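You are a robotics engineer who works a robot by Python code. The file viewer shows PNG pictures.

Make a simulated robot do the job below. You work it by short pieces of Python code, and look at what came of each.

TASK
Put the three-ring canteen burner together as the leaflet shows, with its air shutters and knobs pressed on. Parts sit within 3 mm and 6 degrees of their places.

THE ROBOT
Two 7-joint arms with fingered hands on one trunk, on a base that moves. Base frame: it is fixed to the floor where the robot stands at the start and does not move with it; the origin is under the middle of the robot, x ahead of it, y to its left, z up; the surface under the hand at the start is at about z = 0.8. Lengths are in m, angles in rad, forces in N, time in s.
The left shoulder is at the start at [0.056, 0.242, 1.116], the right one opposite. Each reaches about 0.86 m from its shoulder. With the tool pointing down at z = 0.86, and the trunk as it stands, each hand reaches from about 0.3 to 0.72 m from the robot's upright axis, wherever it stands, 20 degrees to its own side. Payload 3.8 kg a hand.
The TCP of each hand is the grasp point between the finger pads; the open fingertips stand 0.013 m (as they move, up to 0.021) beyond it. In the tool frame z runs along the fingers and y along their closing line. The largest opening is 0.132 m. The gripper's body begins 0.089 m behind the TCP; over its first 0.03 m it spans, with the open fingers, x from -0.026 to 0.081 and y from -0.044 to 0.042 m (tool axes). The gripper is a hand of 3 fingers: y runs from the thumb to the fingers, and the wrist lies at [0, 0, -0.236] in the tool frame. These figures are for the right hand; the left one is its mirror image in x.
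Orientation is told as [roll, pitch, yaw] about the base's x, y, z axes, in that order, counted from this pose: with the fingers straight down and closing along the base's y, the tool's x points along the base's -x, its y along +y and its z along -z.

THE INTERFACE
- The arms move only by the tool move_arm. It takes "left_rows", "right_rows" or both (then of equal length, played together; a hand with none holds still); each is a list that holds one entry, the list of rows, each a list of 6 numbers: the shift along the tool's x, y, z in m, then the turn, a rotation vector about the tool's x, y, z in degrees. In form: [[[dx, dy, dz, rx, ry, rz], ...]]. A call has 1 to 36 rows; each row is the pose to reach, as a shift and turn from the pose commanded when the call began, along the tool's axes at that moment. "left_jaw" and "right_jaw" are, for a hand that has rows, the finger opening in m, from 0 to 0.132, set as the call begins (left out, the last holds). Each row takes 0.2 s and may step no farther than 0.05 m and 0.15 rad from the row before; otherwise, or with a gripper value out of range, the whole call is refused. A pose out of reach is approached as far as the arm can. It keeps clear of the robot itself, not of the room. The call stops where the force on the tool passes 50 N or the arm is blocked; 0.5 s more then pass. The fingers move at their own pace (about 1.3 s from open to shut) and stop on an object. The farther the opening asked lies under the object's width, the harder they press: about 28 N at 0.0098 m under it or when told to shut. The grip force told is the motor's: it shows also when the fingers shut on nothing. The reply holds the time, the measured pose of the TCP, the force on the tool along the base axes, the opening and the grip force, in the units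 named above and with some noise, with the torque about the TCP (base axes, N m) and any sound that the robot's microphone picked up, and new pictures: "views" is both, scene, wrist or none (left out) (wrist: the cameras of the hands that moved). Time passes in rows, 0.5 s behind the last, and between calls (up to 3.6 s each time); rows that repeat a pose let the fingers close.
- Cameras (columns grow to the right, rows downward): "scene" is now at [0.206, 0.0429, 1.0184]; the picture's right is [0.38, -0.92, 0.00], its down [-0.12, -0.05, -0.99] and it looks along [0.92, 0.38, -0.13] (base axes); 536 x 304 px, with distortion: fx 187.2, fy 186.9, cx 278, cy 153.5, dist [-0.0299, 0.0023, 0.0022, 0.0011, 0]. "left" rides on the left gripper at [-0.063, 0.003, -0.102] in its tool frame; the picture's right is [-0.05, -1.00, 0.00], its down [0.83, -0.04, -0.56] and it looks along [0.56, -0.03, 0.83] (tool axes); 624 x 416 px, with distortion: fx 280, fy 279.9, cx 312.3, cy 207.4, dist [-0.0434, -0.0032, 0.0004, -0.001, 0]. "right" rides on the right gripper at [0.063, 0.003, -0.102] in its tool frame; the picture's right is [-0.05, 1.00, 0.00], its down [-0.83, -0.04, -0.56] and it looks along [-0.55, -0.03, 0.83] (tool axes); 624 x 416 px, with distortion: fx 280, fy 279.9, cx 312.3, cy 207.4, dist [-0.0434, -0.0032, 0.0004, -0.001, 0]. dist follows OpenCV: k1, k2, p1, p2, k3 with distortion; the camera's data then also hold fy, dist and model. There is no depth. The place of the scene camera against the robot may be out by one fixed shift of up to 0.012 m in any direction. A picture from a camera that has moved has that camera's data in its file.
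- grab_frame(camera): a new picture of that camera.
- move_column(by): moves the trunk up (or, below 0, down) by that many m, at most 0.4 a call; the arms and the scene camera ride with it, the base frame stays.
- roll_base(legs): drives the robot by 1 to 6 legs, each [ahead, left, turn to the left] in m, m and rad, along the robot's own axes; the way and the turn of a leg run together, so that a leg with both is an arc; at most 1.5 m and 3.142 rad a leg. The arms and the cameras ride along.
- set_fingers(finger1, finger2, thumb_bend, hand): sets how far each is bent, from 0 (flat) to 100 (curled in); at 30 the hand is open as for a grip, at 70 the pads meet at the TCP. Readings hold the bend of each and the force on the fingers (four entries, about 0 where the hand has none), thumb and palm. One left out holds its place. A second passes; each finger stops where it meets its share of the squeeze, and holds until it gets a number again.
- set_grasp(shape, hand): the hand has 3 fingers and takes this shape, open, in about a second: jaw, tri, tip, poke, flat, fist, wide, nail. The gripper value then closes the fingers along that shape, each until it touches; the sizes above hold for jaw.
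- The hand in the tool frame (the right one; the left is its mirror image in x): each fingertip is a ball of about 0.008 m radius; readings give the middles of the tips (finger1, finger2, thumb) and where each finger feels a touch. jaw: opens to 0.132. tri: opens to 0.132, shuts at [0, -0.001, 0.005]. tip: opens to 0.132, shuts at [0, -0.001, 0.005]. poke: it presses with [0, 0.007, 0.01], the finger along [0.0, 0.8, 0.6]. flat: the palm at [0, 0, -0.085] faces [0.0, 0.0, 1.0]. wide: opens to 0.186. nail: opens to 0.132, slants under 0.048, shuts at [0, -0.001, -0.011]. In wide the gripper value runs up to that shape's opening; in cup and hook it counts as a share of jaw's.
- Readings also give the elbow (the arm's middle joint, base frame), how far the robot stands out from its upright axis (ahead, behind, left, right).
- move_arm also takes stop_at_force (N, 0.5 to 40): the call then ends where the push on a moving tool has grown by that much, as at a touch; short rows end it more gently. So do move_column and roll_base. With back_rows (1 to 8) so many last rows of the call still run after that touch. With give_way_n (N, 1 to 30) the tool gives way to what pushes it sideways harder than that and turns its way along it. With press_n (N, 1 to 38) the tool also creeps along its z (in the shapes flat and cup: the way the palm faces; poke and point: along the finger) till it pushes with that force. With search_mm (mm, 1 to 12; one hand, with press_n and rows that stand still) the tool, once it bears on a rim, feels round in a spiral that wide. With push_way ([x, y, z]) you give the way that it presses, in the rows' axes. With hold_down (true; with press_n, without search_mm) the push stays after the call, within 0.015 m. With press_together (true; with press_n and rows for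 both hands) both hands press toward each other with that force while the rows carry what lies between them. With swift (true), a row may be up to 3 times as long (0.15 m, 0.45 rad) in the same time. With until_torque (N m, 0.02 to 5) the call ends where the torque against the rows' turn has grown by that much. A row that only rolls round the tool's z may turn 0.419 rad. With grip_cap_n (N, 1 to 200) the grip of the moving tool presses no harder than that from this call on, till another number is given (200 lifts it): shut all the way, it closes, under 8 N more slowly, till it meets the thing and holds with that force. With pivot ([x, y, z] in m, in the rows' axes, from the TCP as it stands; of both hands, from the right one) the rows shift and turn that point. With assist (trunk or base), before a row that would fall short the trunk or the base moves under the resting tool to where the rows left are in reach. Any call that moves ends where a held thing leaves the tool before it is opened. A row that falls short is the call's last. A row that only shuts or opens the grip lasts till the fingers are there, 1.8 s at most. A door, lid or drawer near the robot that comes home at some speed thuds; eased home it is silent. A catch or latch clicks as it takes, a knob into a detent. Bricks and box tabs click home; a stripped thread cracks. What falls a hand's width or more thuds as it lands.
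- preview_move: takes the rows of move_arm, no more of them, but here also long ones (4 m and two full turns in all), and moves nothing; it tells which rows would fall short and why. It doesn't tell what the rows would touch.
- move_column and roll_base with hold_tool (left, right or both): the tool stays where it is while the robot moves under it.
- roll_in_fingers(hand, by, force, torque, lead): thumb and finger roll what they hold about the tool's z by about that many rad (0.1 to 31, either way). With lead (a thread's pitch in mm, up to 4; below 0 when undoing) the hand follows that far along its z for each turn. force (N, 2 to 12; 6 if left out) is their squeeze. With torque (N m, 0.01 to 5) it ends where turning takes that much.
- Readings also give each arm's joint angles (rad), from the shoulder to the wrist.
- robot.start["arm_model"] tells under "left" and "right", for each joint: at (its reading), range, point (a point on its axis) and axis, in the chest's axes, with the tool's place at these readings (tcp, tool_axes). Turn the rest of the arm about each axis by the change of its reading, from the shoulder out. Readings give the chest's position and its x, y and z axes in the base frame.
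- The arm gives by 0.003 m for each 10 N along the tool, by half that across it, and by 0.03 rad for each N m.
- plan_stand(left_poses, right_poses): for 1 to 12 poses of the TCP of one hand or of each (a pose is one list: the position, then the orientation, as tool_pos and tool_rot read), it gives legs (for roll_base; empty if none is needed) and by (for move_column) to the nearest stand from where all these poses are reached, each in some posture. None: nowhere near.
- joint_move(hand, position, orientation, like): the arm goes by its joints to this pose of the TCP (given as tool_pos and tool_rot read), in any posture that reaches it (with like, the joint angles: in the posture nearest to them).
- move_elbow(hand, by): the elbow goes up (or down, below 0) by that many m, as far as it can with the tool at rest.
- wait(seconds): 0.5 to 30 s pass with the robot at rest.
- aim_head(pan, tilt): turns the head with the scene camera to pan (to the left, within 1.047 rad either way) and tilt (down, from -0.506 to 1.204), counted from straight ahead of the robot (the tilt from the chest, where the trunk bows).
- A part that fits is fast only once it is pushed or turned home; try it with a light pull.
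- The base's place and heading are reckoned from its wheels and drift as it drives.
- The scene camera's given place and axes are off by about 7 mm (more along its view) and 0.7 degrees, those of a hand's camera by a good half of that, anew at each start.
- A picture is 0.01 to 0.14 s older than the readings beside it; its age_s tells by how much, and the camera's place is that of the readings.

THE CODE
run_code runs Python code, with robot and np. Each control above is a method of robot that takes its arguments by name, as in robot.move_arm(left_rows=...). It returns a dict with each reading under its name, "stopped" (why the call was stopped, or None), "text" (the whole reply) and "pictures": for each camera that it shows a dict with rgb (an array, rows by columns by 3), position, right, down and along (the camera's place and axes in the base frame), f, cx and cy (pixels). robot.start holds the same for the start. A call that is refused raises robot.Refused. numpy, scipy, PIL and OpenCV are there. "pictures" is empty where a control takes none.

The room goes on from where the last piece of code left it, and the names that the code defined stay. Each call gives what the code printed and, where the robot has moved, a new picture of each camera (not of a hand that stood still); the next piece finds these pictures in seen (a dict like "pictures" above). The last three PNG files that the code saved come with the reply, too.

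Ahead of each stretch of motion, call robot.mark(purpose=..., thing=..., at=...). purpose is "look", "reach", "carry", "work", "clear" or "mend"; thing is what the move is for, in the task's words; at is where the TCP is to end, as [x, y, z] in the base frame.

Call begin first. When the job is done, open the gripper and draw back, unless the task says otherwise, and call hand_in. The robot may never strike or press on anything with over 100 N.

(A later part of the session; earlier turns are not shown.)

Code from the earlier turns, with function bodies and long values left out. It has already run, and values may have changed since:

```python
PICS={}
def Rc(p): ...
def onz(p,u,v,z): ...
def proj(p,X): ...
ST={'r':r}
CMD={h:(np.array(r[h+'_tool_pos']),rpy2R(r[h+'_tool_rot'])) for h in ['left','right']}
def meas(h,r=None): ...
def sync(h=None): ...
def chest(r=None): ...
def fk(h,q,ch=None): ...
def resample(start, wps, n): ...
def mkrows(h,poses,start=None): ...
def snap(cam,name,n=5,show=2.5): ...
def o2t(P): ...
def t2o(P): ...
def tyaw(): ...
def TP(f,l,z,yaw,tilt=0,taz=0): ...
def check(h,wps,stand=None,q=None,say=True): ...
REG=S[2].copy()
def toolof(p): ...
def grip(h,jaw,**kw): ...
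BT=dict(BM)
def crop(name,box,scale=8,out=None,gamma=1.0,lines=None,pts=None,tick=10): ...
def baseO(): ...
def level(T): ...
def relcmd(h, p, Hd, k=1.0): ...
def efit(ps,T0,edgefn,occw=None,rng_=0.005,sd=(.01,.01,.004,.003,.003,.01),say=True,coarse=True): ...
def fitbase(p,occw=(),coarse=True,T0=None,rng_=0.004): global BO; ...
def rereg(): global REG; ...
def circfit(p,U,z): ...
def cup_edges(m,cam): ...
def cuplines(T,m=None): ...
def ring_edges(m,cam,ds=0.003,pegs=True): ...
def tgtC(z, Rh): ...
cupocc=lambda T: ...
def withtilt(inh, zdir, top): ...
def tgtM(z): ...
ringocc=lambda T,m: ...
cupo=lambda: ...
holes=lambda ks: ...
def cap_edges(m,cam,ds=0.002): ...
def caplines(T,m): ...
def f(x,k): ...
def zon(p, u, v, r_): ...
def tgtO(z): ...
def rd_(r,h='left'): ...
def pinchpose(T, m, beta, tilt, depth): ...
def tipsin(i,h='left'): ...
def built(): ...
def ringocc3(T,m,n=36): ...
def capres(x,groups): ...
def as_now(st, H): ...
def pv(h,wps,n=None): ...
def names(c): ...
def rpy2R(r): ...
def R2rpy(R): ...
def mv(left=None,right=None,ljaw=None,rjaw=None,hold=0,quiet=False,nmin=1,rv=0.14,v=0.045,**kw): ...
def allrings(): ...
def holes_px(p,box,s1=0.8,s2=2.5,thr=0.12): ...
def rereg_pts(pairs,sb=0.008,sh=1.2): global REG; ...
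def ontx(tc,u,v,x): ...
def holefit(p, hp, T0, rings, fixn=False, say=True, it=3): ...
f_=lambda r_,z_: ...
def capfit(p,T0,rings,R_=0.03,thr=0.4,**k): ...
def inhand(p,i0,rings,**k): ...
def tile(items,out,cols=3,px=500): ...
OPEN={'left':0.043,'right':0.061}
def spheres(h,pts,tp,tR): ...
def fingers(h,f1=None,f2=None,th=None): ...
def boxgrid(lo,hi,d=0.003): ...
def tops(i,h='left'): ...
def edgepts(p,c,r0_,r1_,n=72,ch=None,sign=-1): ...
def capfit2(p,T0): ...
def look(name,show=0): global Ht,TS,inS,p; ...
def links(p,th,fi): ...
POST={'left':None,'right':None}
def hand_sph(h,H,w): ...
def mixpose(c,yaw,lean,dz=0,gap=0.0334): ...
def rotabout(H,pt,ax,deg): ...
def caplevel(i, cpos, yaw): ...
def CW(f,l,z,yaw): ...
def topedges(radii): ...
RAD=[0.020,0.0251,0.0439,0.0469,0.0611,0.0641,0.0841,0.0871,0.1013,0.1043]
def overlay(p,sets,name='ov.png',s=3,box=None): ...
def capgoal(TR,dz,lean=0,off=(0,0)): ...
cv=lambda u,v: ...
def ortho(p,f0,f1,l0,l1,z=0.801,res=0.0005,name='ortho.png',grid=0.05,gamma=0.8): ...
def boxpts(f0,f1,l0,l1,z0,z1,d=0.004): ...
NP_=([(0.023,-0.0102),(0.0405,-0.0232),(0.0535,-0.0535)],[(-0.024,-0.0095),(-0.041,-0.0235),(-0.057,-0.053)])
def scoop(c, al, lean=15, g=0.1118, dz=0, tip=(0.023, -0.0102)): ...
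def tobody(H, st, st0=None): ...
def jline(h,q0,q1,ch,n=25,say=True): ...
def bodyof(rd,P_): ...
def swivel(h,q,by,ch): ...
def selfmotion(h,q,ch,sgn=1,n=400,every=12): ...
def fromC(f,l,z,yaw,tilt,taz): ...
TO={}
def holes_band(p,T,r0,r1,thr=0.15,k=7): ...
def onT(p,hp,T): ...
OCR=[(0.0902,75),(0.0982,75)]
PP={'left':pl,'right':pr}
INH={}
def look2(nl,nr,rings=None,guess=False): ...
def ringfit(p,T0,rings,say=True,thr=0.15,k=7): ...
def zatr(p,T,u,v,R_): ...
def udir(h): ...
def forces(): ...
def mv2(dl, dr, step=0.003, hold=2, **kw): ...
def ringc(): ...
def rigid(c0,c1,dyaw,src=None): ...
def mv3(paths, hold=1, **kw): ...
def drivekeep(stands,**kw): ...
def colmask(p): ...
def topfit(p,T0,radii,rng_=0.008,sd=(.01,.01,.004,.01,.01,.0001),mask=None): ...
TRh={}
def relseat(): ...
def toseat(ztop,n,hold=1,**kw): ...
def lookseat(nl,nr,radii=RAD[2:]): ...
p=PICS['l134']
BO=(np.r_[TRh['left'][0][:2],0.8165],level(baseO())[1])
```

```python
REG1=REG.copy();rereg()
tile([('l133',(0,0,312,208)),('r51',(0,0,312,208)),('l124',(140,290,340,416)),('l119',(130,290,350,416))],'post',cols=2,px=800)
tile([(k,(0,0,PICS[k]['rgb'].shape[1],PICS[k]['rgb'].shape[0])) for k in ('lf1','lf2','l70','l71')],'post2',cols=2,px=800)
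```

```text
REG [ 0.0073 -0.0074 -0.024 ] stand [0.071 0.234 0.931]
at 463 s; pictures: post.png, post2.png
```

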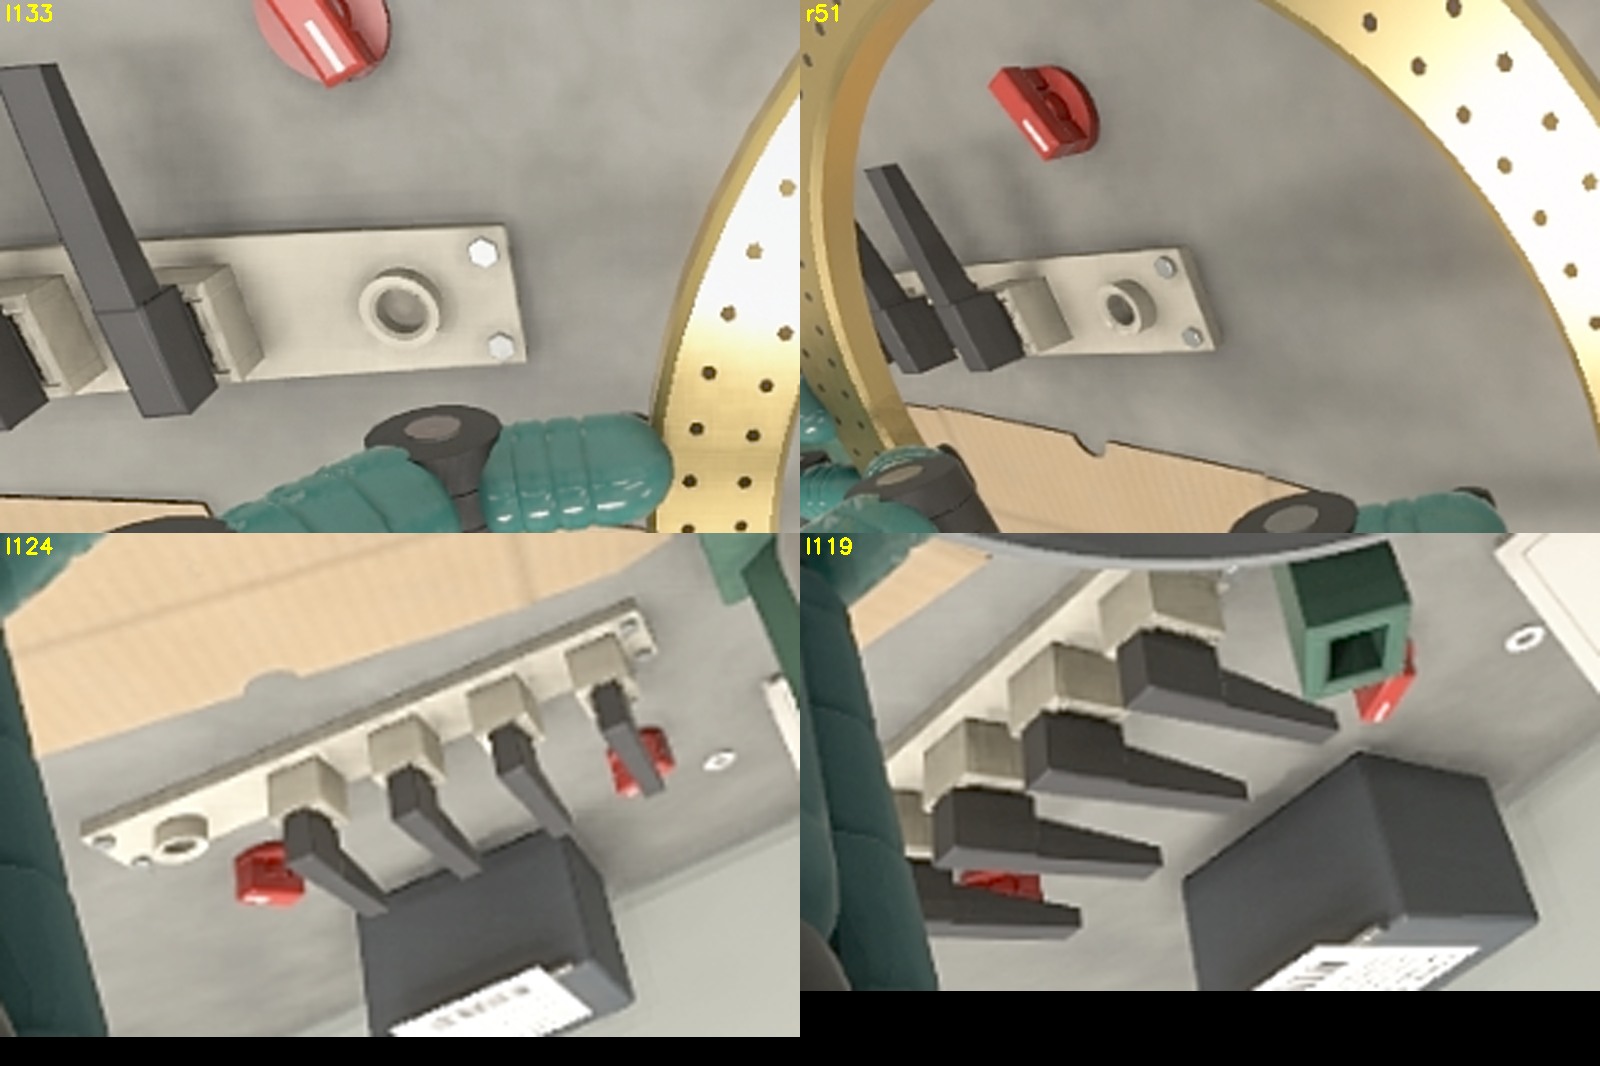

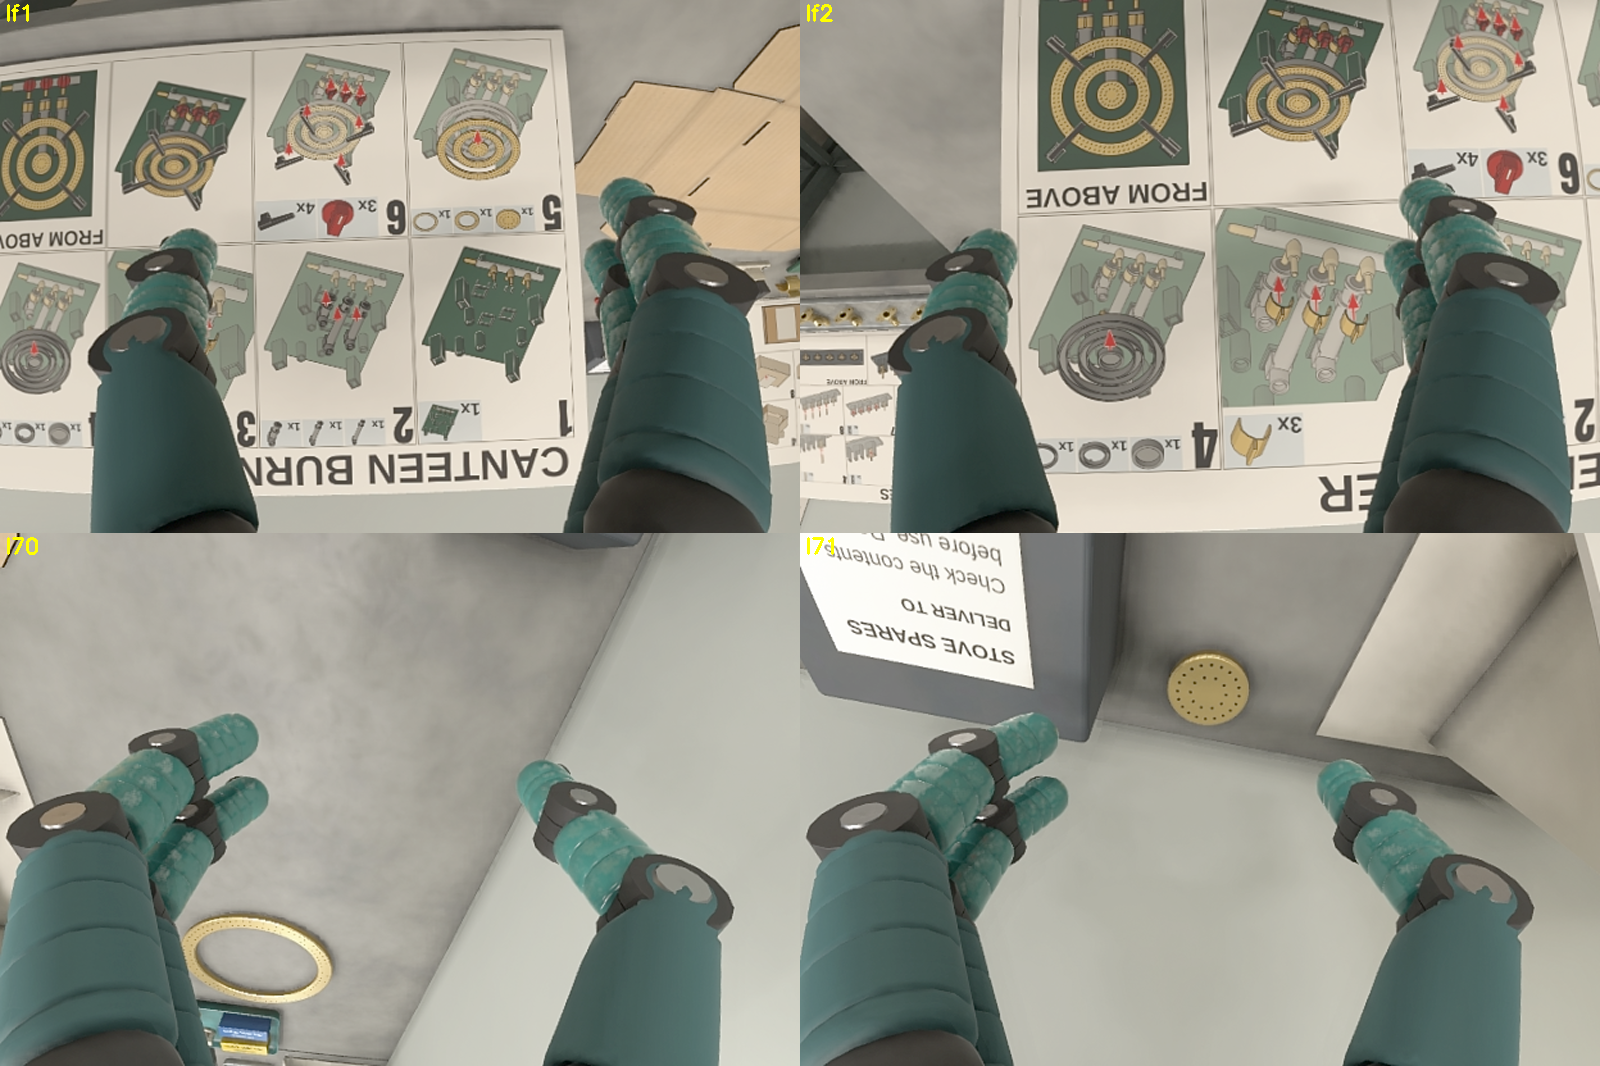

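```python
sync();POST['left']=POST['right']=NP_
cl,cr=CMD['left'],CMD['right']
WL=[(cl[0]+[0,0,0.04]+udir('left')*0.002,cl[1],0.025),TP(0.53,0.56,0.95,10),TP(0.449,0.695,0.875,20)]
WR=[(cr[0]+[0,0,0.04]+udir('right')*0.002,cr[1],0.025),TP(0.55,0.16,0.97,-140),TP(0.55,0.11,0.97,-70),TP(0.56,0.09,0.96,0)]
check('left',WL);check('right',WR)
print(robot.preview_move(left_rows=[mkrows('left',resample(cl,WL,26))],right_rows=[mkrows('right',resample(cr,WR,26))])['text'][:300])
```

```text
left err max 0.0000/0.000 end 0.0000 q [ 1.58  1.61 -1.91  1.8  -1.41  1.   -0.82] elbowT [0.204 0.767 1.267] {'leftwall': (0.003, 'elbow')}
right err max 0.0000/0.000 end 0.0000 q [ 1.51  0.9  -1.25  1.62  1.59 -1.54 -0.52] elbowT [ 0.385 -0.153  1.204] {'rack': (0.105, 'f+0')}
every row is in reach
left fingertips at the last pose, as now bent (base frame): [[0.299, 0.801, 0.886], [0.278, 0.787, 0.886], [0.312, 0.754, 0.887]]
right fingertips at the last pose, as now bent (base frame): [[0.507, 0.222, 0.972], [0.531, 0.226, 0.972], [0.528, 0.178, 0.973]]
at 463 s; pictures: scene
```

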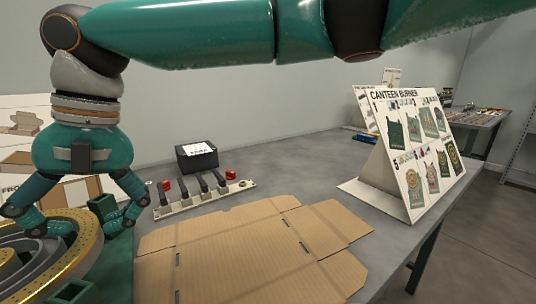

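```python
q0=ST['r']['left_joint angles'];print(q0,o2t(ST['r']['left_elbow']))
for by in (0.05,0.1,-0.15,-0.2,-0.25):
    qq=swivel('left',q0,by,chest());print(by,qq.round(2),o2t(fk('left',qq,chest())[2][3]).round(3))
    q1=check('left',WL,None,qq);q1=check('left',[TP(0.449,0.695,0.806,20)],None,q1);q1=check('left',[TP(0.47,0.62,0.93,20),TP(0.575,0.351,0.93,0),TP(0.575,0.351,0.90,0)],None,q1)
```

```text
[1.602, 1.07, -1.693, 1.527, -1.173, 1.014, -0.937] [0.34568124 0.66895061 1.2318    ]
0.05 [ 1.85  1.   -2.1   1.52 -0.87  0.82 -1.09] [0.355 0.637 1.284]
left err max 0.0000/0.000 end 0.0000 q [ 2.01  1.49 -2.51  1.78 -1.23  0.8  -0.89] elbowT [0.232 0.74  1.312] {'leftwall': (0.03, 'elbow')}
left err max 0.0000/0.000 end 0.0000 q [ 1.81  1.36 -2.48  1.7  -1.22  0.61 -0.88] elbowT [0.27  0.728 1.28 ] {'leftwall': (0.032, 'elbow')}
left err max 0.0000/0.000 end 0.0000 q [ 1.98  0.64 -2.14  1.44 -1.    0.93 -0.71] elbowT [0.394 0.523 1.301] {'leftwall': (0.043, 'elbow')}
0.1 [ 2.08  0.81 -2.55  1.51 -0.3   0.65 -1.46] [0.369 0.574 1.333]
left err max 0.0000/0.000 end 0.0000 q [ 2.05  1.46 -2.57  1.78 -1.2   0.77 -0.91] elbowT [0.237 0.735 1.318] {'leftwall': (0.035, 'elbow')}
left err max 0.0000/0.000 end 0.0000 q [ 1.84  1.34 -2.53  1.7  -1.18  0.59 -0.9 ] elbowT [0.275 0.724 1.284] {'leftwall': (0.037, 'elbow')}
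left err max 0.0000/0.000 end 0.0000 q [ 2.    0.63 -2.17  1.44 -0.96  0.91 -0.73] elbowT [0.394 0.517 1.306] {'leftwall': (0.047, 'elbow')}
-0.15 [ 1.01  0.87 -0.7   1.51 -1.74  1.58 -0.87] [0.323 0.667 1.082]
left err max 0.0000/0.000 end 0.0000 q [ 0.55  1.45 -0.55  1.78 -1.69  1.45 -0.81] elbowT [0.167 0.786 1.152] {'leftwall': (-0.016, 'elbow')}
left err max 0.0000/0.000 end 0.0000 q [ 0.5   1.35 -0.62  1.7  -1.8   1.35 -0.83] elbowT [0.171 0.779 1.114] {'leftwall': (-0.015, 'elbow')}
left err max 0.0000/0.000 end 0.0000 q [ 1.24  0.6  -0.91  1.44 -1.92  1.74 -0.62] elbowT [0.381 0.575 1.097] {'leftwall': (-0.009, 'elbow')}
-0.2 [ 0.9   0.69 -0.41  1.51 -1.97  1.8  -0.93] [0.318 0.636 1.031]
left err max 0.0000/0.000 end 0.0000 q [ 0.38  1.15 -0.11  1.77 -1.95  1.78 -0.89] elbowT [0.163 0.763 1.059] {'leftwall': (0.007, 'elbow')}
left err max 0.0000/0.000 end 0.0000 q [ 0.33  1.07 -0.19  1.69 -2.06  1.65 -0.94] elbowT [0.156 0.751 1.031] {'leftwall': (0.008, 'elbow')}
left err max 0.0000/0.000 end 0.0000 q [ 1.13  0.49 -0.68  1.44 -2.12  1.89 -0.7 ] elbowT [0.371 0.554 1.057] {'leftwall': (0.018, 'elbow')}
-0.25 [ 0.84  0.47 -0.13  1.5  -2.26  2.01 -1.07] [0.316 0.585 0.99 ]
left err max 0.0000/0.000 end 0.0000 q [ 0.38  1.15 -0.11  1.77 -1.95  1.78 -0.89] elbowT [0.163 0.763 1.06 ] {'leftwall': (0.007, 'elbow')}
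left err max 0.0000/0.000 end 0.0000 q [ 0.33  1.07 -0.19  1.69 -2.06  1.65 -0.94] elbowT [0.156 0.751 1.031] {'leftwall': (0.008, 'elbow')}
left err max 0.0000/0.000 end 0.0000 q [ 1.13  0.49 -0.68  1.44 -2.12  1.89 -0.7 ] elbowT [0.371 0.554 1.057] {'leftwall': (0.018, 'elbow')}
at 463 s; pictures: none, as the robot has not moved
```

```python
r=robot.move_elbow(hand='left',by=0.055);ST['r']=r;print(r['left_joint angles'],o2t(r['left_elbow']).round(3),r['left_wrist_force'])
check('left',WL)
robot.mark(purpose='reach',thing='middle cap',at=list(map(float,t2o([0.449,0.695,0.806]))))
r=mv(left=WL,right=WR)
```

```text
[1.864, 0.998, -2.112, 1.522, -0.859, 0.813, -1.093] [0.355 0.638 1.285] [0.0, 1.2, 1.0]
left err max 0.0000/0.000 end 0.0000 q [ 2.03  1.48 -2.53  1.78 -1.22  0.78 -0.9 ] elbowT [0.234 0.738 1.315] {'leftwall': (0.032, 'elbow')}
t 470.1 stopped: None | base [0.0171, 0.25, 0.209] chest [-0.0012, 0.2467, 1.1845]
left pos [0.3006, 0.7739, 0.8754] rot [-0.3  0.  30.9] F [-0.3, 0.8, 0.0] M [0.0, 0.0, -0.03] w 0.0278 g 0.1 q [1.747, 1.588, -2.122, 1.799, -1.361, 0.944, -0.84] elb [0.0524, 0.7939, 1.2833]
right pos [0.5243, 0.2027, 0.959] rot [ 0.2 -0.1 11. ] F [0.2, 0.0, -0.7] M [-0.02, 0.0, 0.02] w 0.0291 g 0.0 q [1.501, 0.904, -1.23, 1.627, 1.583, -1.552, -0.52] elb [0.4018, -0.0697, 1.1983]
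  >> left joints allow a turn about the tool's z of: [2.094, -3.84]
  >> right joints allow a turn about the tool's z of: [3.491, -2.443]
  T [0.4492 0.6935 0.8754] err [ 0.0005 -0.0015  0.0004] elbowT [0.209 0.761 1.283] ff [0.1, 0.1, 0.1, 0.0, 0.0, 0.0]
  T [0.5593 0.09   0.959 ] err [-0.0007 -0.0001 -0.001 ] elbowT [ 0.387 -0.154  1.198] ff [0.0, 0.1, 0.0, 0.1, 0.0, 0.1]
at 470 s; pictures: scene, right, left
```

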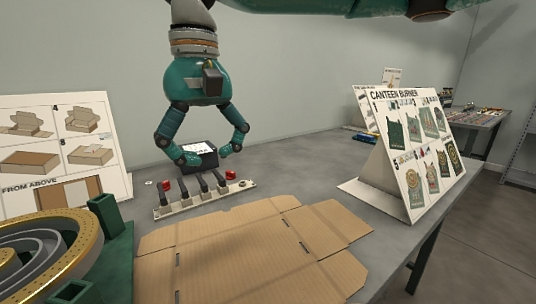

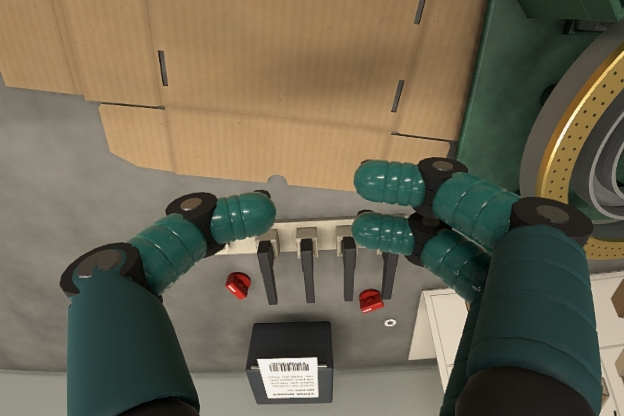

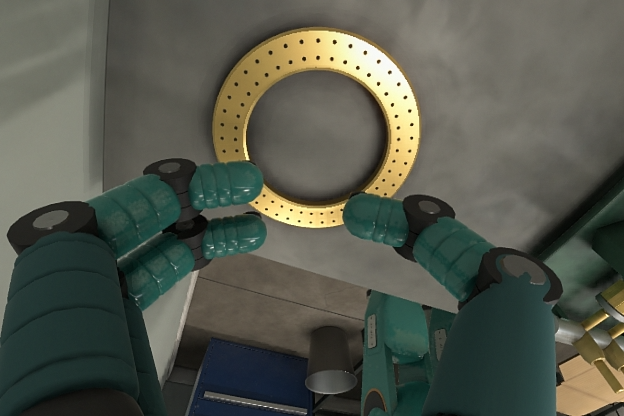

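```python
p=snap('left','l138',n=3,show=0);pr=snap('right','r56',n=3,show=0)
MC=dict(Ro=0.0642,Ri=0.0436,zb=-0.007,zt=0,ch=0.0012)
TM=efit([p],(t2o([0.449,0.695,0.8113]),np.eye(3)),lambda cam:cap_edges(MC,cam),rng_=0.008,sd=(.01,.01,.004,.005,.005,.0001));print(o2t(TM[0]).round(4))
hp=holes_band(p,TM,0.046,0.062);Q=onT(p,hp,TM);r_=np.hypot(Q[:,0],Q[:,1]);a_=np.arctan2(Q[:,1],Q[:,0])
for m_ in (r_<0.054,r_>0.054):
    sc=[abs(np.exp(1j*n*a_[m_]).mean()) for n in range(25,70)];print(m_.sum(),np.median(r_[m_]).round(5),r_[m_].std().round(5),25+np.argmax(sc),round(max(sc),2))
print([o2t(onz(p,u,v,0.801)).round(3) for u,v in ((108,5),(104,100),(103,185))])
```

```text
efit n 375 score 0.711 shift mm [-1.  -8.4 -2.2] rot deg [-0.28  0.   -0.  ]
[0.4464 0.6869 0.8091]
36 0.05053 0.00072 43 0.79
36 0.05844 0.00083 43 0.85
[array([0.475, 0.816, 0.801]), array([0.423, 0.816, 0.801]), array([0.359, 0.816, 0.801])]
at 470 s; pictures: none, as the robot has not moved
```

```python
crop('l138',(150,250,230,390),scale=7,out='post')
MCR=[(0.050,43),(0.058,43)]
TM=ringfit(p,(TM[0]+[0,0,0.002],np.eye(3)),MCR);print(o2t(TM[0]).round(4),TM[1][:,2].round(4))
print([o2t(onz(p,u,v,0.0)).round(3) for u,v in ((198,275),(187,320),(175,370))])
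```

```text
holefit n 71 of 71 rms px 0.066
[0.4476 0.6863 0.8109] [-7.0e-04 -2.7e-03  1.0e+00]
[array([-0.697,  0.825,  0.   ]), array([-1.11 ,  0.819,  0.   ]), array([-1.767,  0.81 ,  0.   ])]
at 470 s; pictures: post.png
```

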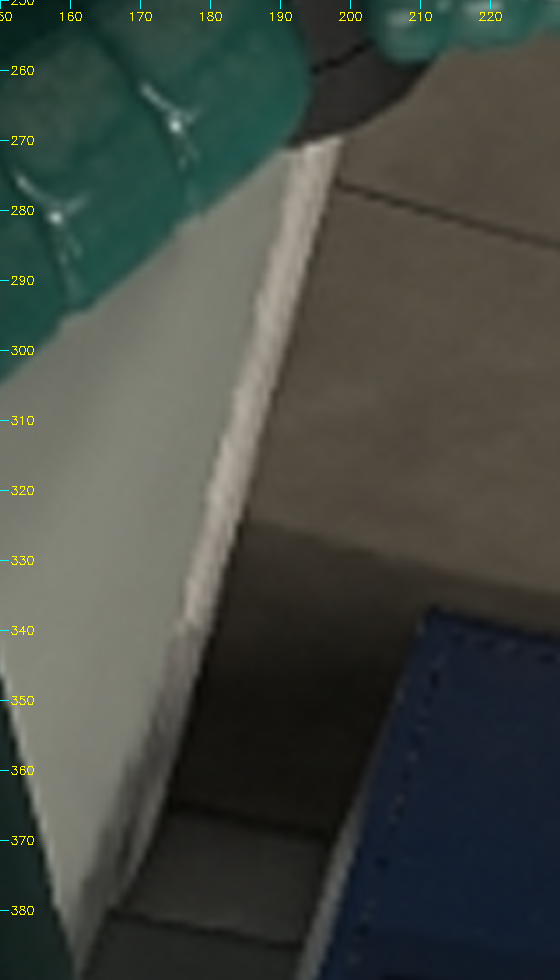

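```python
r=robot.set_grasp(shape='wide',hand='left');ST['r']=r;POST['left']=None
Rg=TP(0,0,0,20)[1]
G=(TM[0]+Rg@[0,0.0007,0]+[0,0,-0.0103+0.009+0.012],Rg);Gc=relcmd('left',p,G,k=0.5)
r=mv(left=[(Gc[0]+[0,0,0.015],Gc[1],0.015),(Gc[0],Gc[1],0.008)],ljaw=0.137)
def look1(h,nm,T0,rings,guess=None):
    p_=snap(h,nm,n=3,show=0);H=toolof(p_);PP[h]=p_
    if guess is not None:T0=(H[0]+H[1]@guess[0],H[1]@guess[1])
    T_=ringfit(p_,T0,rings,k=9);INH[h]=(H[1].T@(T_[0]-H[0]),H[1].T@T_[1])
    print(h,o2t(T_[0]).round(4),T_[1][:,2].round(4),'in hand',INH[h][0].round(4),INH[h][1][:,2].round(4),'tips(r,z)',tipsin(INH[h],h),ST['r'][h+'_fingertips']);return T_
TM=look1('left','l139',TM,MCR)
```

```text
t 472.7 stopped: None | base [0.0171, 0.25, 0.209] chest [-0.0012, 0.2467, 1.1845]
left pos [0.3006, 0.7651, 0.8216] rot [-0.2  0.  30.9] F [1.0, -1.3, 0.5] M [0.02, 0.02, -0.02] w 0.1344 g 0.0 q [1.625, 1.492, -2.129, 1.763, -1.405, 0.812, -0.789] elb [0.0827, 0.7935, 1.2585]
  >> left joints allow a turn about the tool's z of: [2.094, -3.84]
  T [0.4475 0.6848 0.8216] err [ 0.0006 -0.0022 -0.0003] elbowT [0.239 0.754 1.258] ff [0.1, 0.0, 0.1, 0.1, 0.0, 0.1]
holefit n 86 of 86 rms px 0.141
left [0.4482 0.6855 0.8123] [-9.0e-04 -2.4e-03  1.0e+00] in hand [ 0.0007 -0.0003  0.0101] [ 8.0e-04 -3.2e-03 -1.0e+00] tips(r,z) [[0.0772, 0.0057], [0.0783, 0.006], [0.0778, 0.0073]] [[-0.012, 0.0758, 0.0042], [0.0114, 0.0772, 0.0039], [0.0002, -0.0781, 0.0031]]
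at 473 s; pictures: scene, left
```

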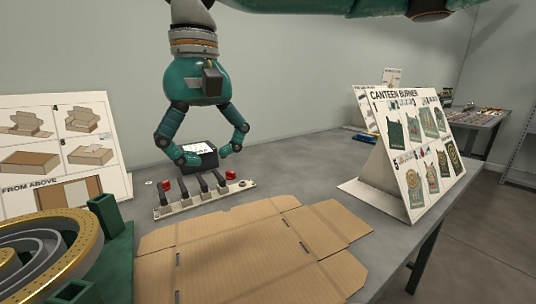

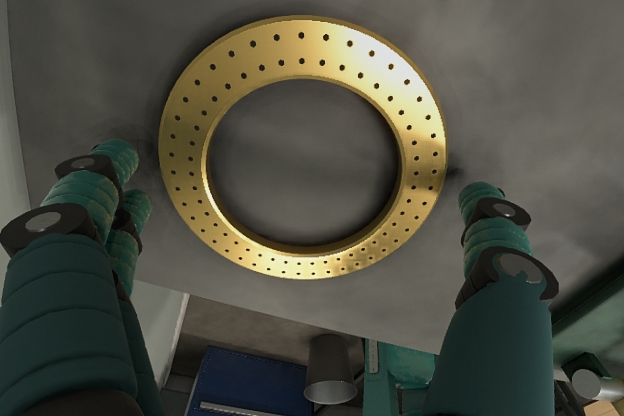

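```python
c=CMD['left'];d=c[1]@[0.0007,0.0003,0]
r=mv3({'left':[(c[0]+d+[0,0,-z],c[1]) for z in (0.004,0.007,0.0095,0.012,0.014)]},hold=0)
print(r['left_wrist_force'])
r=grip('left',0.105,grip_cap_n=20)
print(r.get('left_touch'));TM=look1('left','l140',TM,MCR)
```

```text
t 474.2 stopped None
  left [0.4475 0.6838 0.8105] [-0.2  0.  30.9] err [ 0.0016 -0.0031  0.0026] ff [1.8, 1.3, 0.0, 0.1, 2.0, 0.0] elb [0.241 0.754 1.255]
[-1.4, -0.5, 5.3]
t 474.9 stopped: None | base [0.0172, 0.2501, 0.209] chest [-0.0015, 0.2463, 1.1846]
left pos [0.3012, 0.7651, 0.8113] rot [-0.1  0.  30.9] F [-1.1, 1.7, 8.1] M [-0.03, 0.0, -0.05] w 0.1195 g 14.6 q [1.599, 1.471, -2.129, 1.747, -1.415, 0.787, -0.778] elb [0.0868, 0.7891, 1.2533]
  >> left_mean force: [-0.63, -0.06, 6.41]
  >> left_touch: [[-0.0111, 0.0693, 0.008], [0.012, 0.0721, 0.0094], [0.0003, -0.0713, 0.0081]]
  >> right_mean force: [-0.12, 0.14, -0.11]
  >> left joints allow a turn about the tool's z of: [2.094, -3.84]
  tips [[-0.0125, 0.0692, 0.0031], [0.0123, 0.0697, 0.004], [-0.0004, -0.07, 0.0031]] ff [3.0, 3.4, 0.1, 0.0, 7.2, 0.0] bend [33.0, 33.0, 33.0]
[[-0.0111, 0.0693, 0.008], [0.012, 0.0721, 0.0094], [0.0003, -0.0713, 0.0081]]
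holefit n 82 of 82 rms px 0.270
left [0.4467 0.6856 0.8115] [ 1.6e-03 -9.0e-04  1.0e+00] in hand [ 0.0013  0.0002 -0.0001] [-2.8e-03 -8.0e-04 -1.0e+00] tips(r,z) [[0.0704, -0.0032], [0.0704, -0.0042], [0.0702, -0.0031]] [[-0.0125, 0.0692, 0.0031], [0.0123, 0.0697, 0.004], [-0.0004, -0.07, 0.0031]]
at 475 s; pictures: scene, left
```

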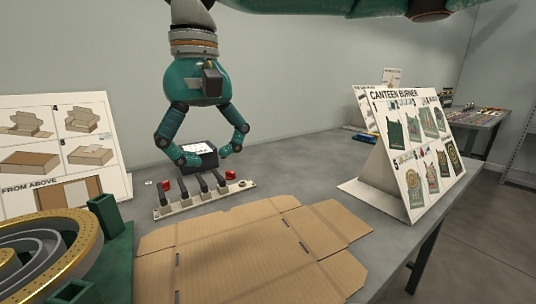

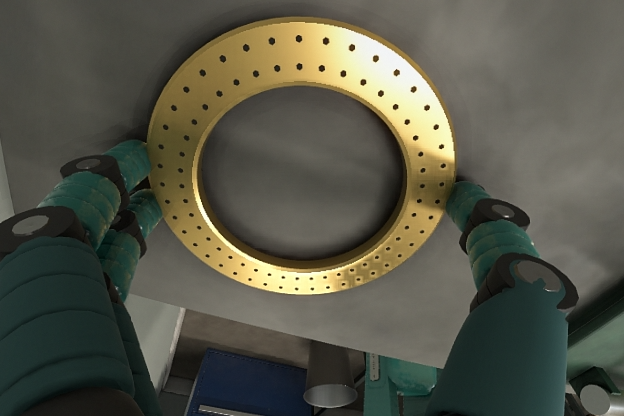

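```python
c=CMD['left'];robot.mark(purpose='carry',thing='middle cap',at=list(map(float,t2o([0.575,0.351,0.898]))))
r=mv3({'left':[(c[0]+[0,0,z],c[1]) for z in (-0.002,-0.003,-0.003,-0.001,0.002,0.005,0.008,0.011,0.0135)]},hold=2)
print(r['left_mean force'],r['left_grip_force'],r.get('left_touch'));TM=look1('left','l141',TM,MCR,guess=INH['left'])
```

```text
t 477.9 stopped None
  left [0.4464 0.6868 0.8223] [-0.1 -0.1 31. ] err [-0.0001 -0.0004  0.0009] ff [9.7, 9.5, 0.0, 0.1, 18.9, 0.1] elb [0.232 0.752 1.261]
[0.04, 0.05, -5.09] 19.6 [[-0.0116, 0.0623, 0.0054], [0.0097, 0.0631, 0.0052], [-0.0015, -0.0631, 0.0048]]
holefit n 80 of 80 rms px 0.221
left [0.4463 0.6858 0.8198] [-6.0e-04 -2.7e-03  1.0e+00] in hand [ 0.001  -0.0002  0.0017] [ 0.0018 -0.0029 -1.    ] tips(r,z) [[0.0685, -0.0043], [0.069, -0.0042], [0.0689, -0.0031]] [[-0.0119, 0.0671, 0.0058], [0.0119, 0.068, 0.0058], [-0.0006, -0.0691, 0.005]]
at 478 s; pictures: scene, left
```

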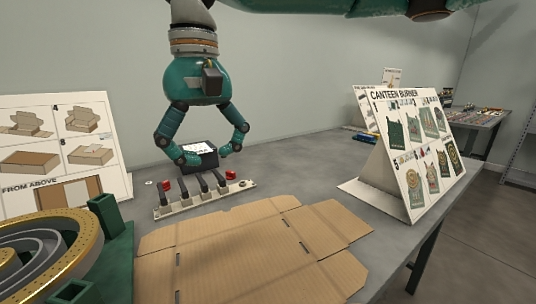

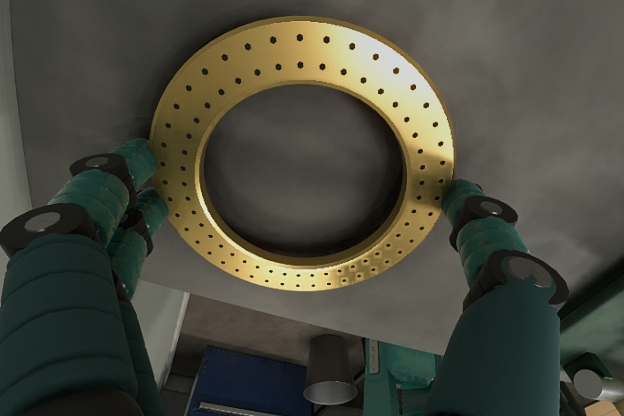

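```python
OPEN['left']=0.125;I0=INH['left']
W=[TP(0.452,0.672,0.86,19)+(0.02,),TP(0.48,0.60,0.925,14)+(0.035,),TP(0.56,0.39,0.932,2)+(0.04,),TP(0.575,0.351,0.922,0)+(0.02,)]
check('left',W)
r=mv(left=W)
TM=look1('left','l142',TM,MCR,guess=INH['left']);p=PP['left']
TOl=ringfit(p,(t2o([0.575,0.351,0.8985]),np.eye(3)),OCR,k=9);TSl=capfit2(p,(t2o([0.575,0.351,0.8975]),np.eye(3)))
TRm=topfit(p,(TOl[0]-[0,0,0.0075],np.eye(3)),RAD[2:6],rng_=0.003)
print('outer cap',o2t(TOl[0]).round(4),'small',o2t(TSl[0]).round(4),'mid ring',o2t(TRm[0]).round(4),'cap-seat',(TM[0]-TRm[0]).round(4))
overlay(p,[(efit.items[0][1],(255,0,0))],s=2)
```

```text
left err max 0.0000/0.000 end 0.0000 q [ 1.86  0.74 -1.85  1.46 -1.22  1.13 -0.62] elbowT [0.394 0.558 1.276] {'leftwall': (0.015, 'elbow')}
t 481.4 stopped: None | base [0.0171, 0.25, 0.209] chest [-0.001, 0.2469, 1.1847]
left pos [0.4886, 0.4608, 0.922] rot [-0.2  0.  11.1] F [-0.9, -0.4, -5.0] M [-0.01, 0.02, 0.01] w 0.1191 g 19.8 q [1.871, 0.737, -1.868, 1.471, -1.208, 1.121, -0.616] elb [0.2722, 0.6275, 1.2779]
  >> left_touch: [[-0.0114, 0.0629, 0.005], [0.0093, 0.0639, 0.0057], [-0.0014, -0.0634, 0.0051]]
  >> left joints allow a turn about the tool's z of: [2.443, -4.014]
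  T [0.5737 0.3502 0.922 ] err [-0.0011 -0.0011  0.    ] elbowT [0.393 0.555 1.278] ff [10.1, 10.1, 0.1, 0.0, 19.8, 0.0]
holefit n 82 of 82 rms px 0.255
left [0.5737 0.3497 0.9194] [-9.0e-04 -1.1e-03  1.0e+00] in hand [0.0008 0.0001 0.0017] [ 6.0e-04 -2.4e-03 -1.0e+00] tips(r,z) [[0.0689, -0.0033], [0.0692, -0.0033], [0.0691, -0.0018]] [[-0.0124, 0.0678, 0.0048], [0.0121, 0.0684, 0.0048], [-0.0006, -0.0689, 0.0037]]
holefit n 88 of 88 rms px 0.157
good holes 30
efit n 218 score 0.740 shift mm [-0.7 -0.2 -0.4] rot deg [ 0.2  -0.41  0.  ]
outer cap [0.5749 0.3511 0.8973] small [0.5748 0.3505 0.8963] mid ring [0.5754 0.3511 0.8904] cap-seat [-0.0014 -0.0017  0.029 ]
at 481 s; pictures: scene, left, ov.png
```

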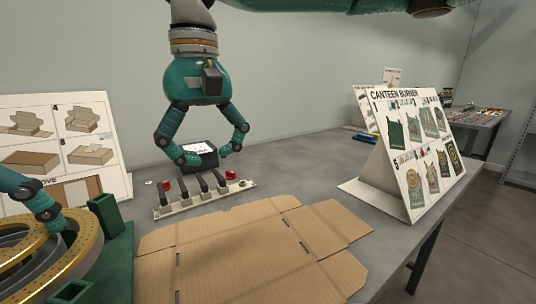

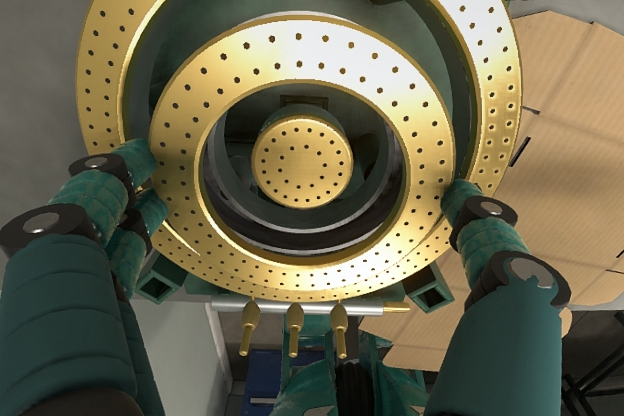

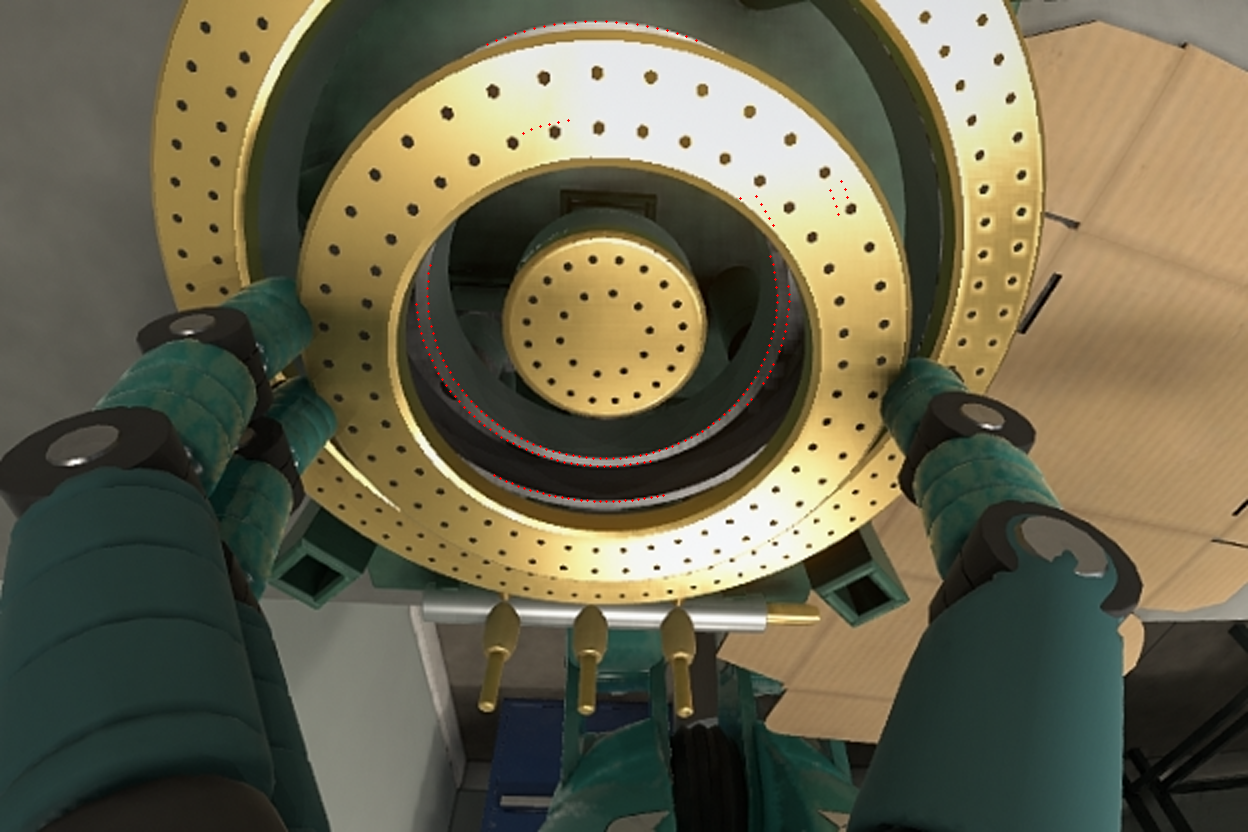

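```python
c=CMD['left'];d=TRm[0]-TM[0];d[:2]=(0.6*(TRm[0]-TM[0])+0.4*(TOl[0]-TM[0]))[:2];d[2]=TOl[0][2]+0.0055-TM[0][2];print(d)
r=mv3({'left':[(c[0]+d*[min(1,1.6*s),min(1,1.6*s),s],c[1]) for s in (0.4,0.75,1)]},hold=1)
def midlook(nm,guess=True):
    global TM,TOl,TRm,p
    TM=look1('left',nm,TM,MCR,guess=INH['left'] if guess else None);p=PP['left']
    TOl=ringfit(p,(TOl[0],np.eye(3)),OCR,k=9);TSl=capfit2(p,(TOl[0]-[0,0,0.001],np.eye(3)))
    print('mid - outer',(TM[0]-TOl[0]).round(4),'mid - small',(TM[0]-TSl[0]).round(4),'tilt',(TM[1][:,2]-TOl[1][:,2]).round(4))
midlook('l143')
```

```text
[ 0.00120342  0.00165711 -0.01660091]
t 482.7 stopped None
  left [0.577  0.3524 0.904 ] [-0.2 -0.1 11.1] err [ 0.0005  0.0001 -0.0014] ff [10.0, 10.2, 0.1, 0.0, 19.8, 0.0] elb [0.396 0.557 1.265]
holefit n 82 of 82 rms px 0.257
left [0.5765 0.3534 0.9031] [-0.0019  0.0012  1.    ] in hand [0.0008 0.0001 0.0017] [ 0.0015 -0.0023 -1.    ] tips(r,z) [[0.0689, -0.0033], [0.0692, -0.0033], [0.069, -0.0019]] [[-0.0124, 0.0678, 0.0048], [0.0121, 0.0684, 0.0048], [-0.0006, -0.0689, 0.0037]]
holefit n 90 of 90 rms px 0.207
good holes 26
mid - outer [0.0019 0.0023 0.0041] mid - small [0.0019 0.0029 0.0051] tilt [-0.0025  0.0013 -0.    ]
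at 483 s; pictures: scene, left
```

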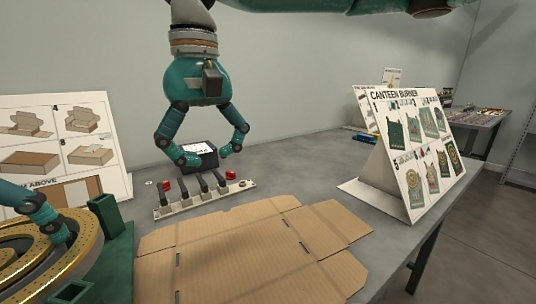

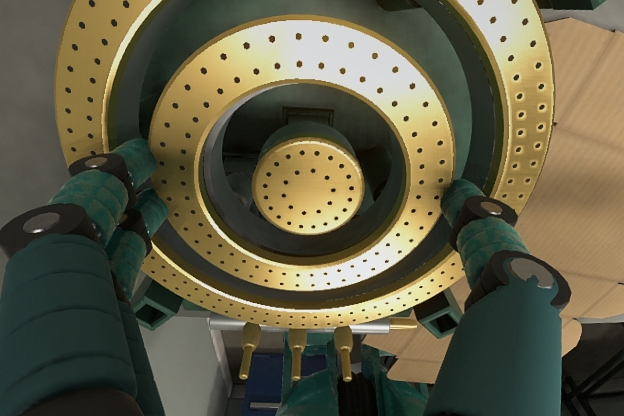

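```python
print(r['left_wrist_force'])
c=CMD['left'];r=mv3({'left':[(c[0]+[-0.0015,-0.0022,0],c[1])]},hold=1)
midlook('l144')
```

```text
[-1.0, 0.7, -4.8]
t 483.2 stopped None
  left [0.574  0.3492 0.9045] [-0.2 -0.1 11.1] err [-0.0004 -0.0014 -0.0009] ff [10.0, 10.0, 0.0, 0.0, 19.7, 0.1] elb [0.394 0.555 1.27 ]
holefit n 84 of 84 rms px 0.254
left [0.5743 0.3505 0.9046] [-4.6e-03  6.0e-04  1.0e+00] in hand [0.0007 0.0001 0.0017] [ 0.0024 -0.0021 -1.    ] tips(r,z) [[0.0689, -0.0033], [0.0692, -0.0033], [0.069, -0.0019]] [[-0.0124, 0.0678, 0.0048], [0.0121, 0.0684, 0.0048], [-0.0006, -0.0689, 0.0037]]
holefit n 90 of 90 rms px 0.199
good holes 25
mid - outer [-0.0004  0.0003  0.0056] mid - small [-0.0003  0.0009  0.0066] tilt [-0.0037  0.002  -0.    ]
at 483 s; pictures: scene
```

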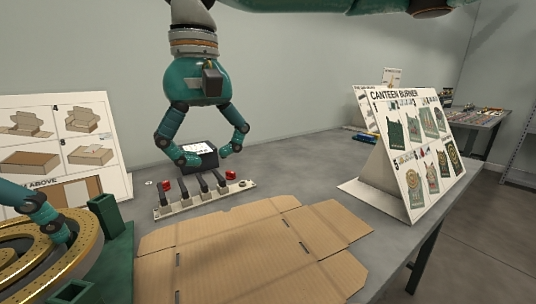

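```python
c=CMD['left'];r=mv3({'left':[(c[0]+[0.0001,-0.0001,-z],c[1]) for z in (0.002,0.004,0.006,0.0075,0.009)]},hold=2)
print(r['left_mean force'],r['left_moment'],r.get('left_touch'));midlook('l145')
```

```text
t 484.7 stopped None
  left [0.5744 0.3509 0.8993] [-0.3 -0.1 11.1] err [-0.0004  0.0005  0.0029] ff [9.4, 9.5, 0.0, 0.1, 16.5, 0.1] elb [0.398 0.554 1.264]
[-1.26, 1.18, 3.75] [0.01, -0.04, 0.0] [[-0.0111, 0.0629, 0.0047], [0.0112, 0.0634, 0.0052], [0.0, -0.0626, 0.0052]]
holefit n 80 of 80 rms px 0.249
left [0.5747 0.3509 0.8987] [-3.4e-03 -5.0e-04  1.0e+00] in hand [0.0004 0.0002 0.0014] [-0.0012 -0.003  -1.    ] tips(r,z) [[0.067, -0.0043], [0.0672, -0.0051], [0.0659, -0.003]] [[-0.0115, 0.0662, 0.0056], [0.0125, 0.0663, 0.0063], [0.0003, -0.0657, 0.0046]]
holefit n 92 of 92 rms px 0.308
good holes 27
mid - outer [ 0.     -0.0005  0.0002] mid - small [0.0001 0.0001 0.0011] tilt [-0.0006  0.0011 -0.    ]
at 485 s; pictures: scene, left
```

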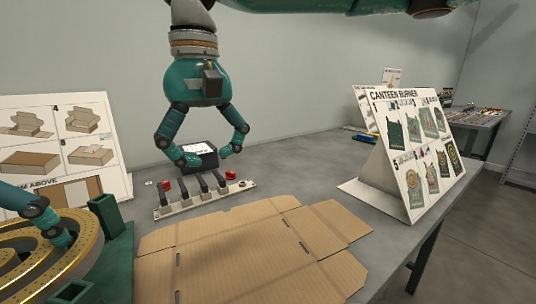

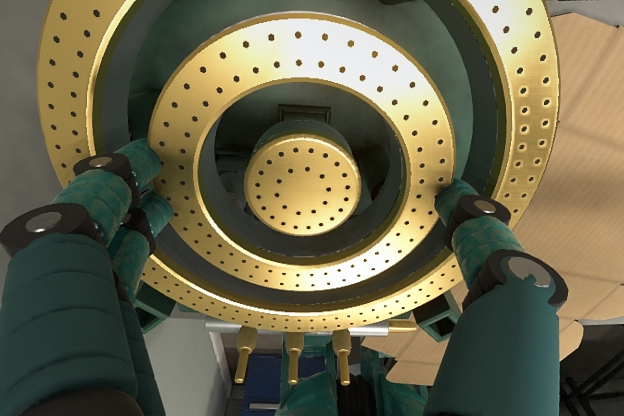

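```python
REGS={}
def seenin(PT,maxd=0.45):
    out=[]
    for k,p_ in PICS.items():
        if 'position' not in p_: continue
        P_=t2o(PT);c=(P_-p_['position'])@Rc(p_)
        if c[2]<0.03 or np.hypot(c[0],c[1])>1.5*c[2]: continue
        u=proj(p_,P_[None])[0];h_,w_=p_['rgb'].shape[:2]
        if 8<u[0]<w_-8 and 8<u[1]<h_-8 and c[2]<maxd:
            g=p_['rgb'][max(0,int(u[1])-25):int(u[1])+25,max(0,int(u[0])-25):int(u[0])+25].astype(float)
            out.append((k,round(c[2],2),u.round(),int(((g[...,0]>1.8*g[...,1])&(g[...,0]>80)).sum())))
    return [o for o in out if o[3]>30]
L_=seenin([0.642,0.745,0.815]);print(L_)
L_.sort(key=lambda o:-o[3])
tile([(k,(max(0,int(u[0])-40),max(0,int(u[1])-40),max(0,int(u[0])-40)+80,max(0,int(u[1])-40)+80)) for k,d,u,n in L_[:6]],'post',cols=3,px=400)
```

```text
[('l2', np.float64(0.35), array([493., 135.]), 150), ('l26', np.float64(0.43), array([201., 406.]), 173), ('l29', np.float64(0.34), array([297., 407.]), 448), ('l31', np.float64(0.35), array([295., 393.]), 384), ('l42', np.float64(0.27), array([571., 100.]), 154), ('l69', np.float64(0.28), array([566., 142.]), 471)]
at 485 s; pictures: post.png
```

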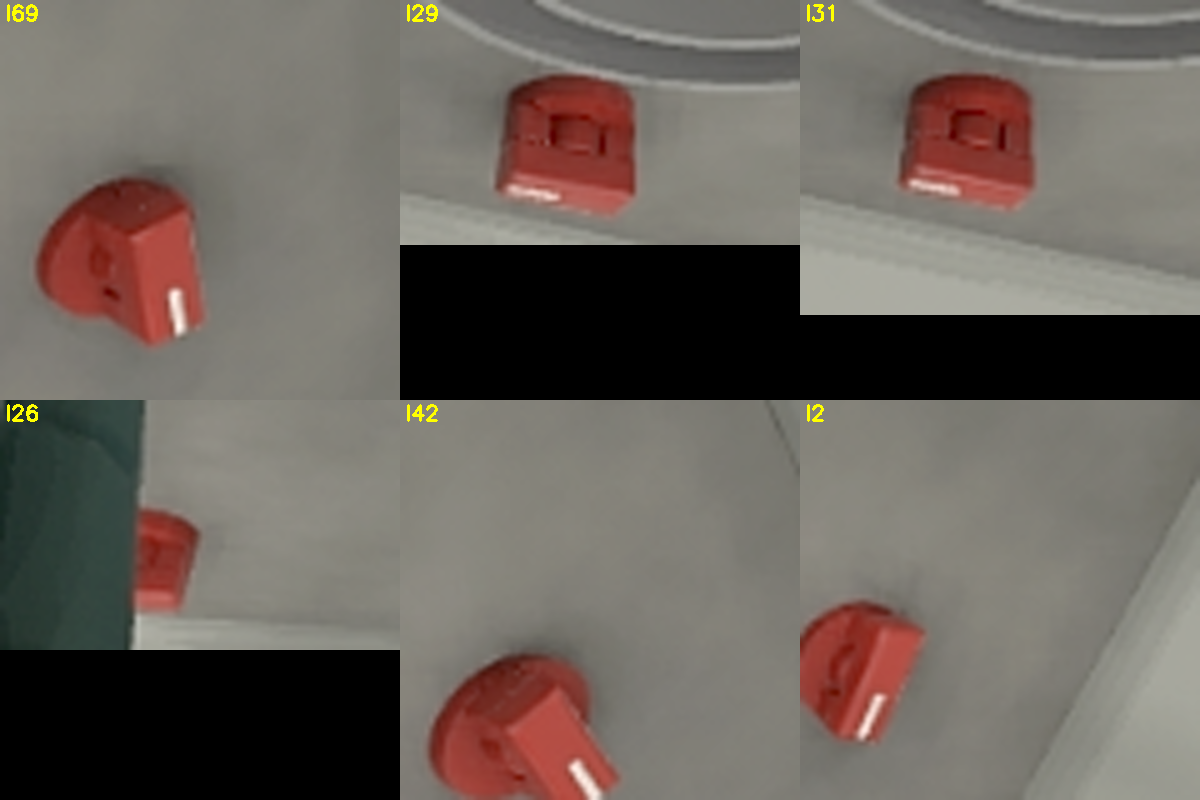

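```python
C4=np.array([o2t(onz(PICS['l69'],u,v,0.8225)) for u,v in ((551.6,149),(563.6,144.4),(566.6,166.4),(556.4,170.4))]);print(C4.round(4));d=C4[2:].mean(0)-C4[:2].mean(0);print(C4.mean(0),np.degrees(np.arctan2(d[1],d[0])),np.linalg.norm(d))
tile([('lf2',(150,0,330,140)),('lf2',(320,0,480,130)),('lf2',(480,0,624,175)),('lf1',(195,30,320,190))],'post',cols=2,px=750)
```

```text
[[0.6364 0.725  0.8225]
 [0.6378 0.7373 0.8225]
 [0.6676 0.7378 0.8225]
 [0.6667 0.7268 0.8225]]
[0.6521023  0.73171645 0.8225    ] 2.084906626153782 0.03007771071590571
at 485 s; pictures: post.png
```

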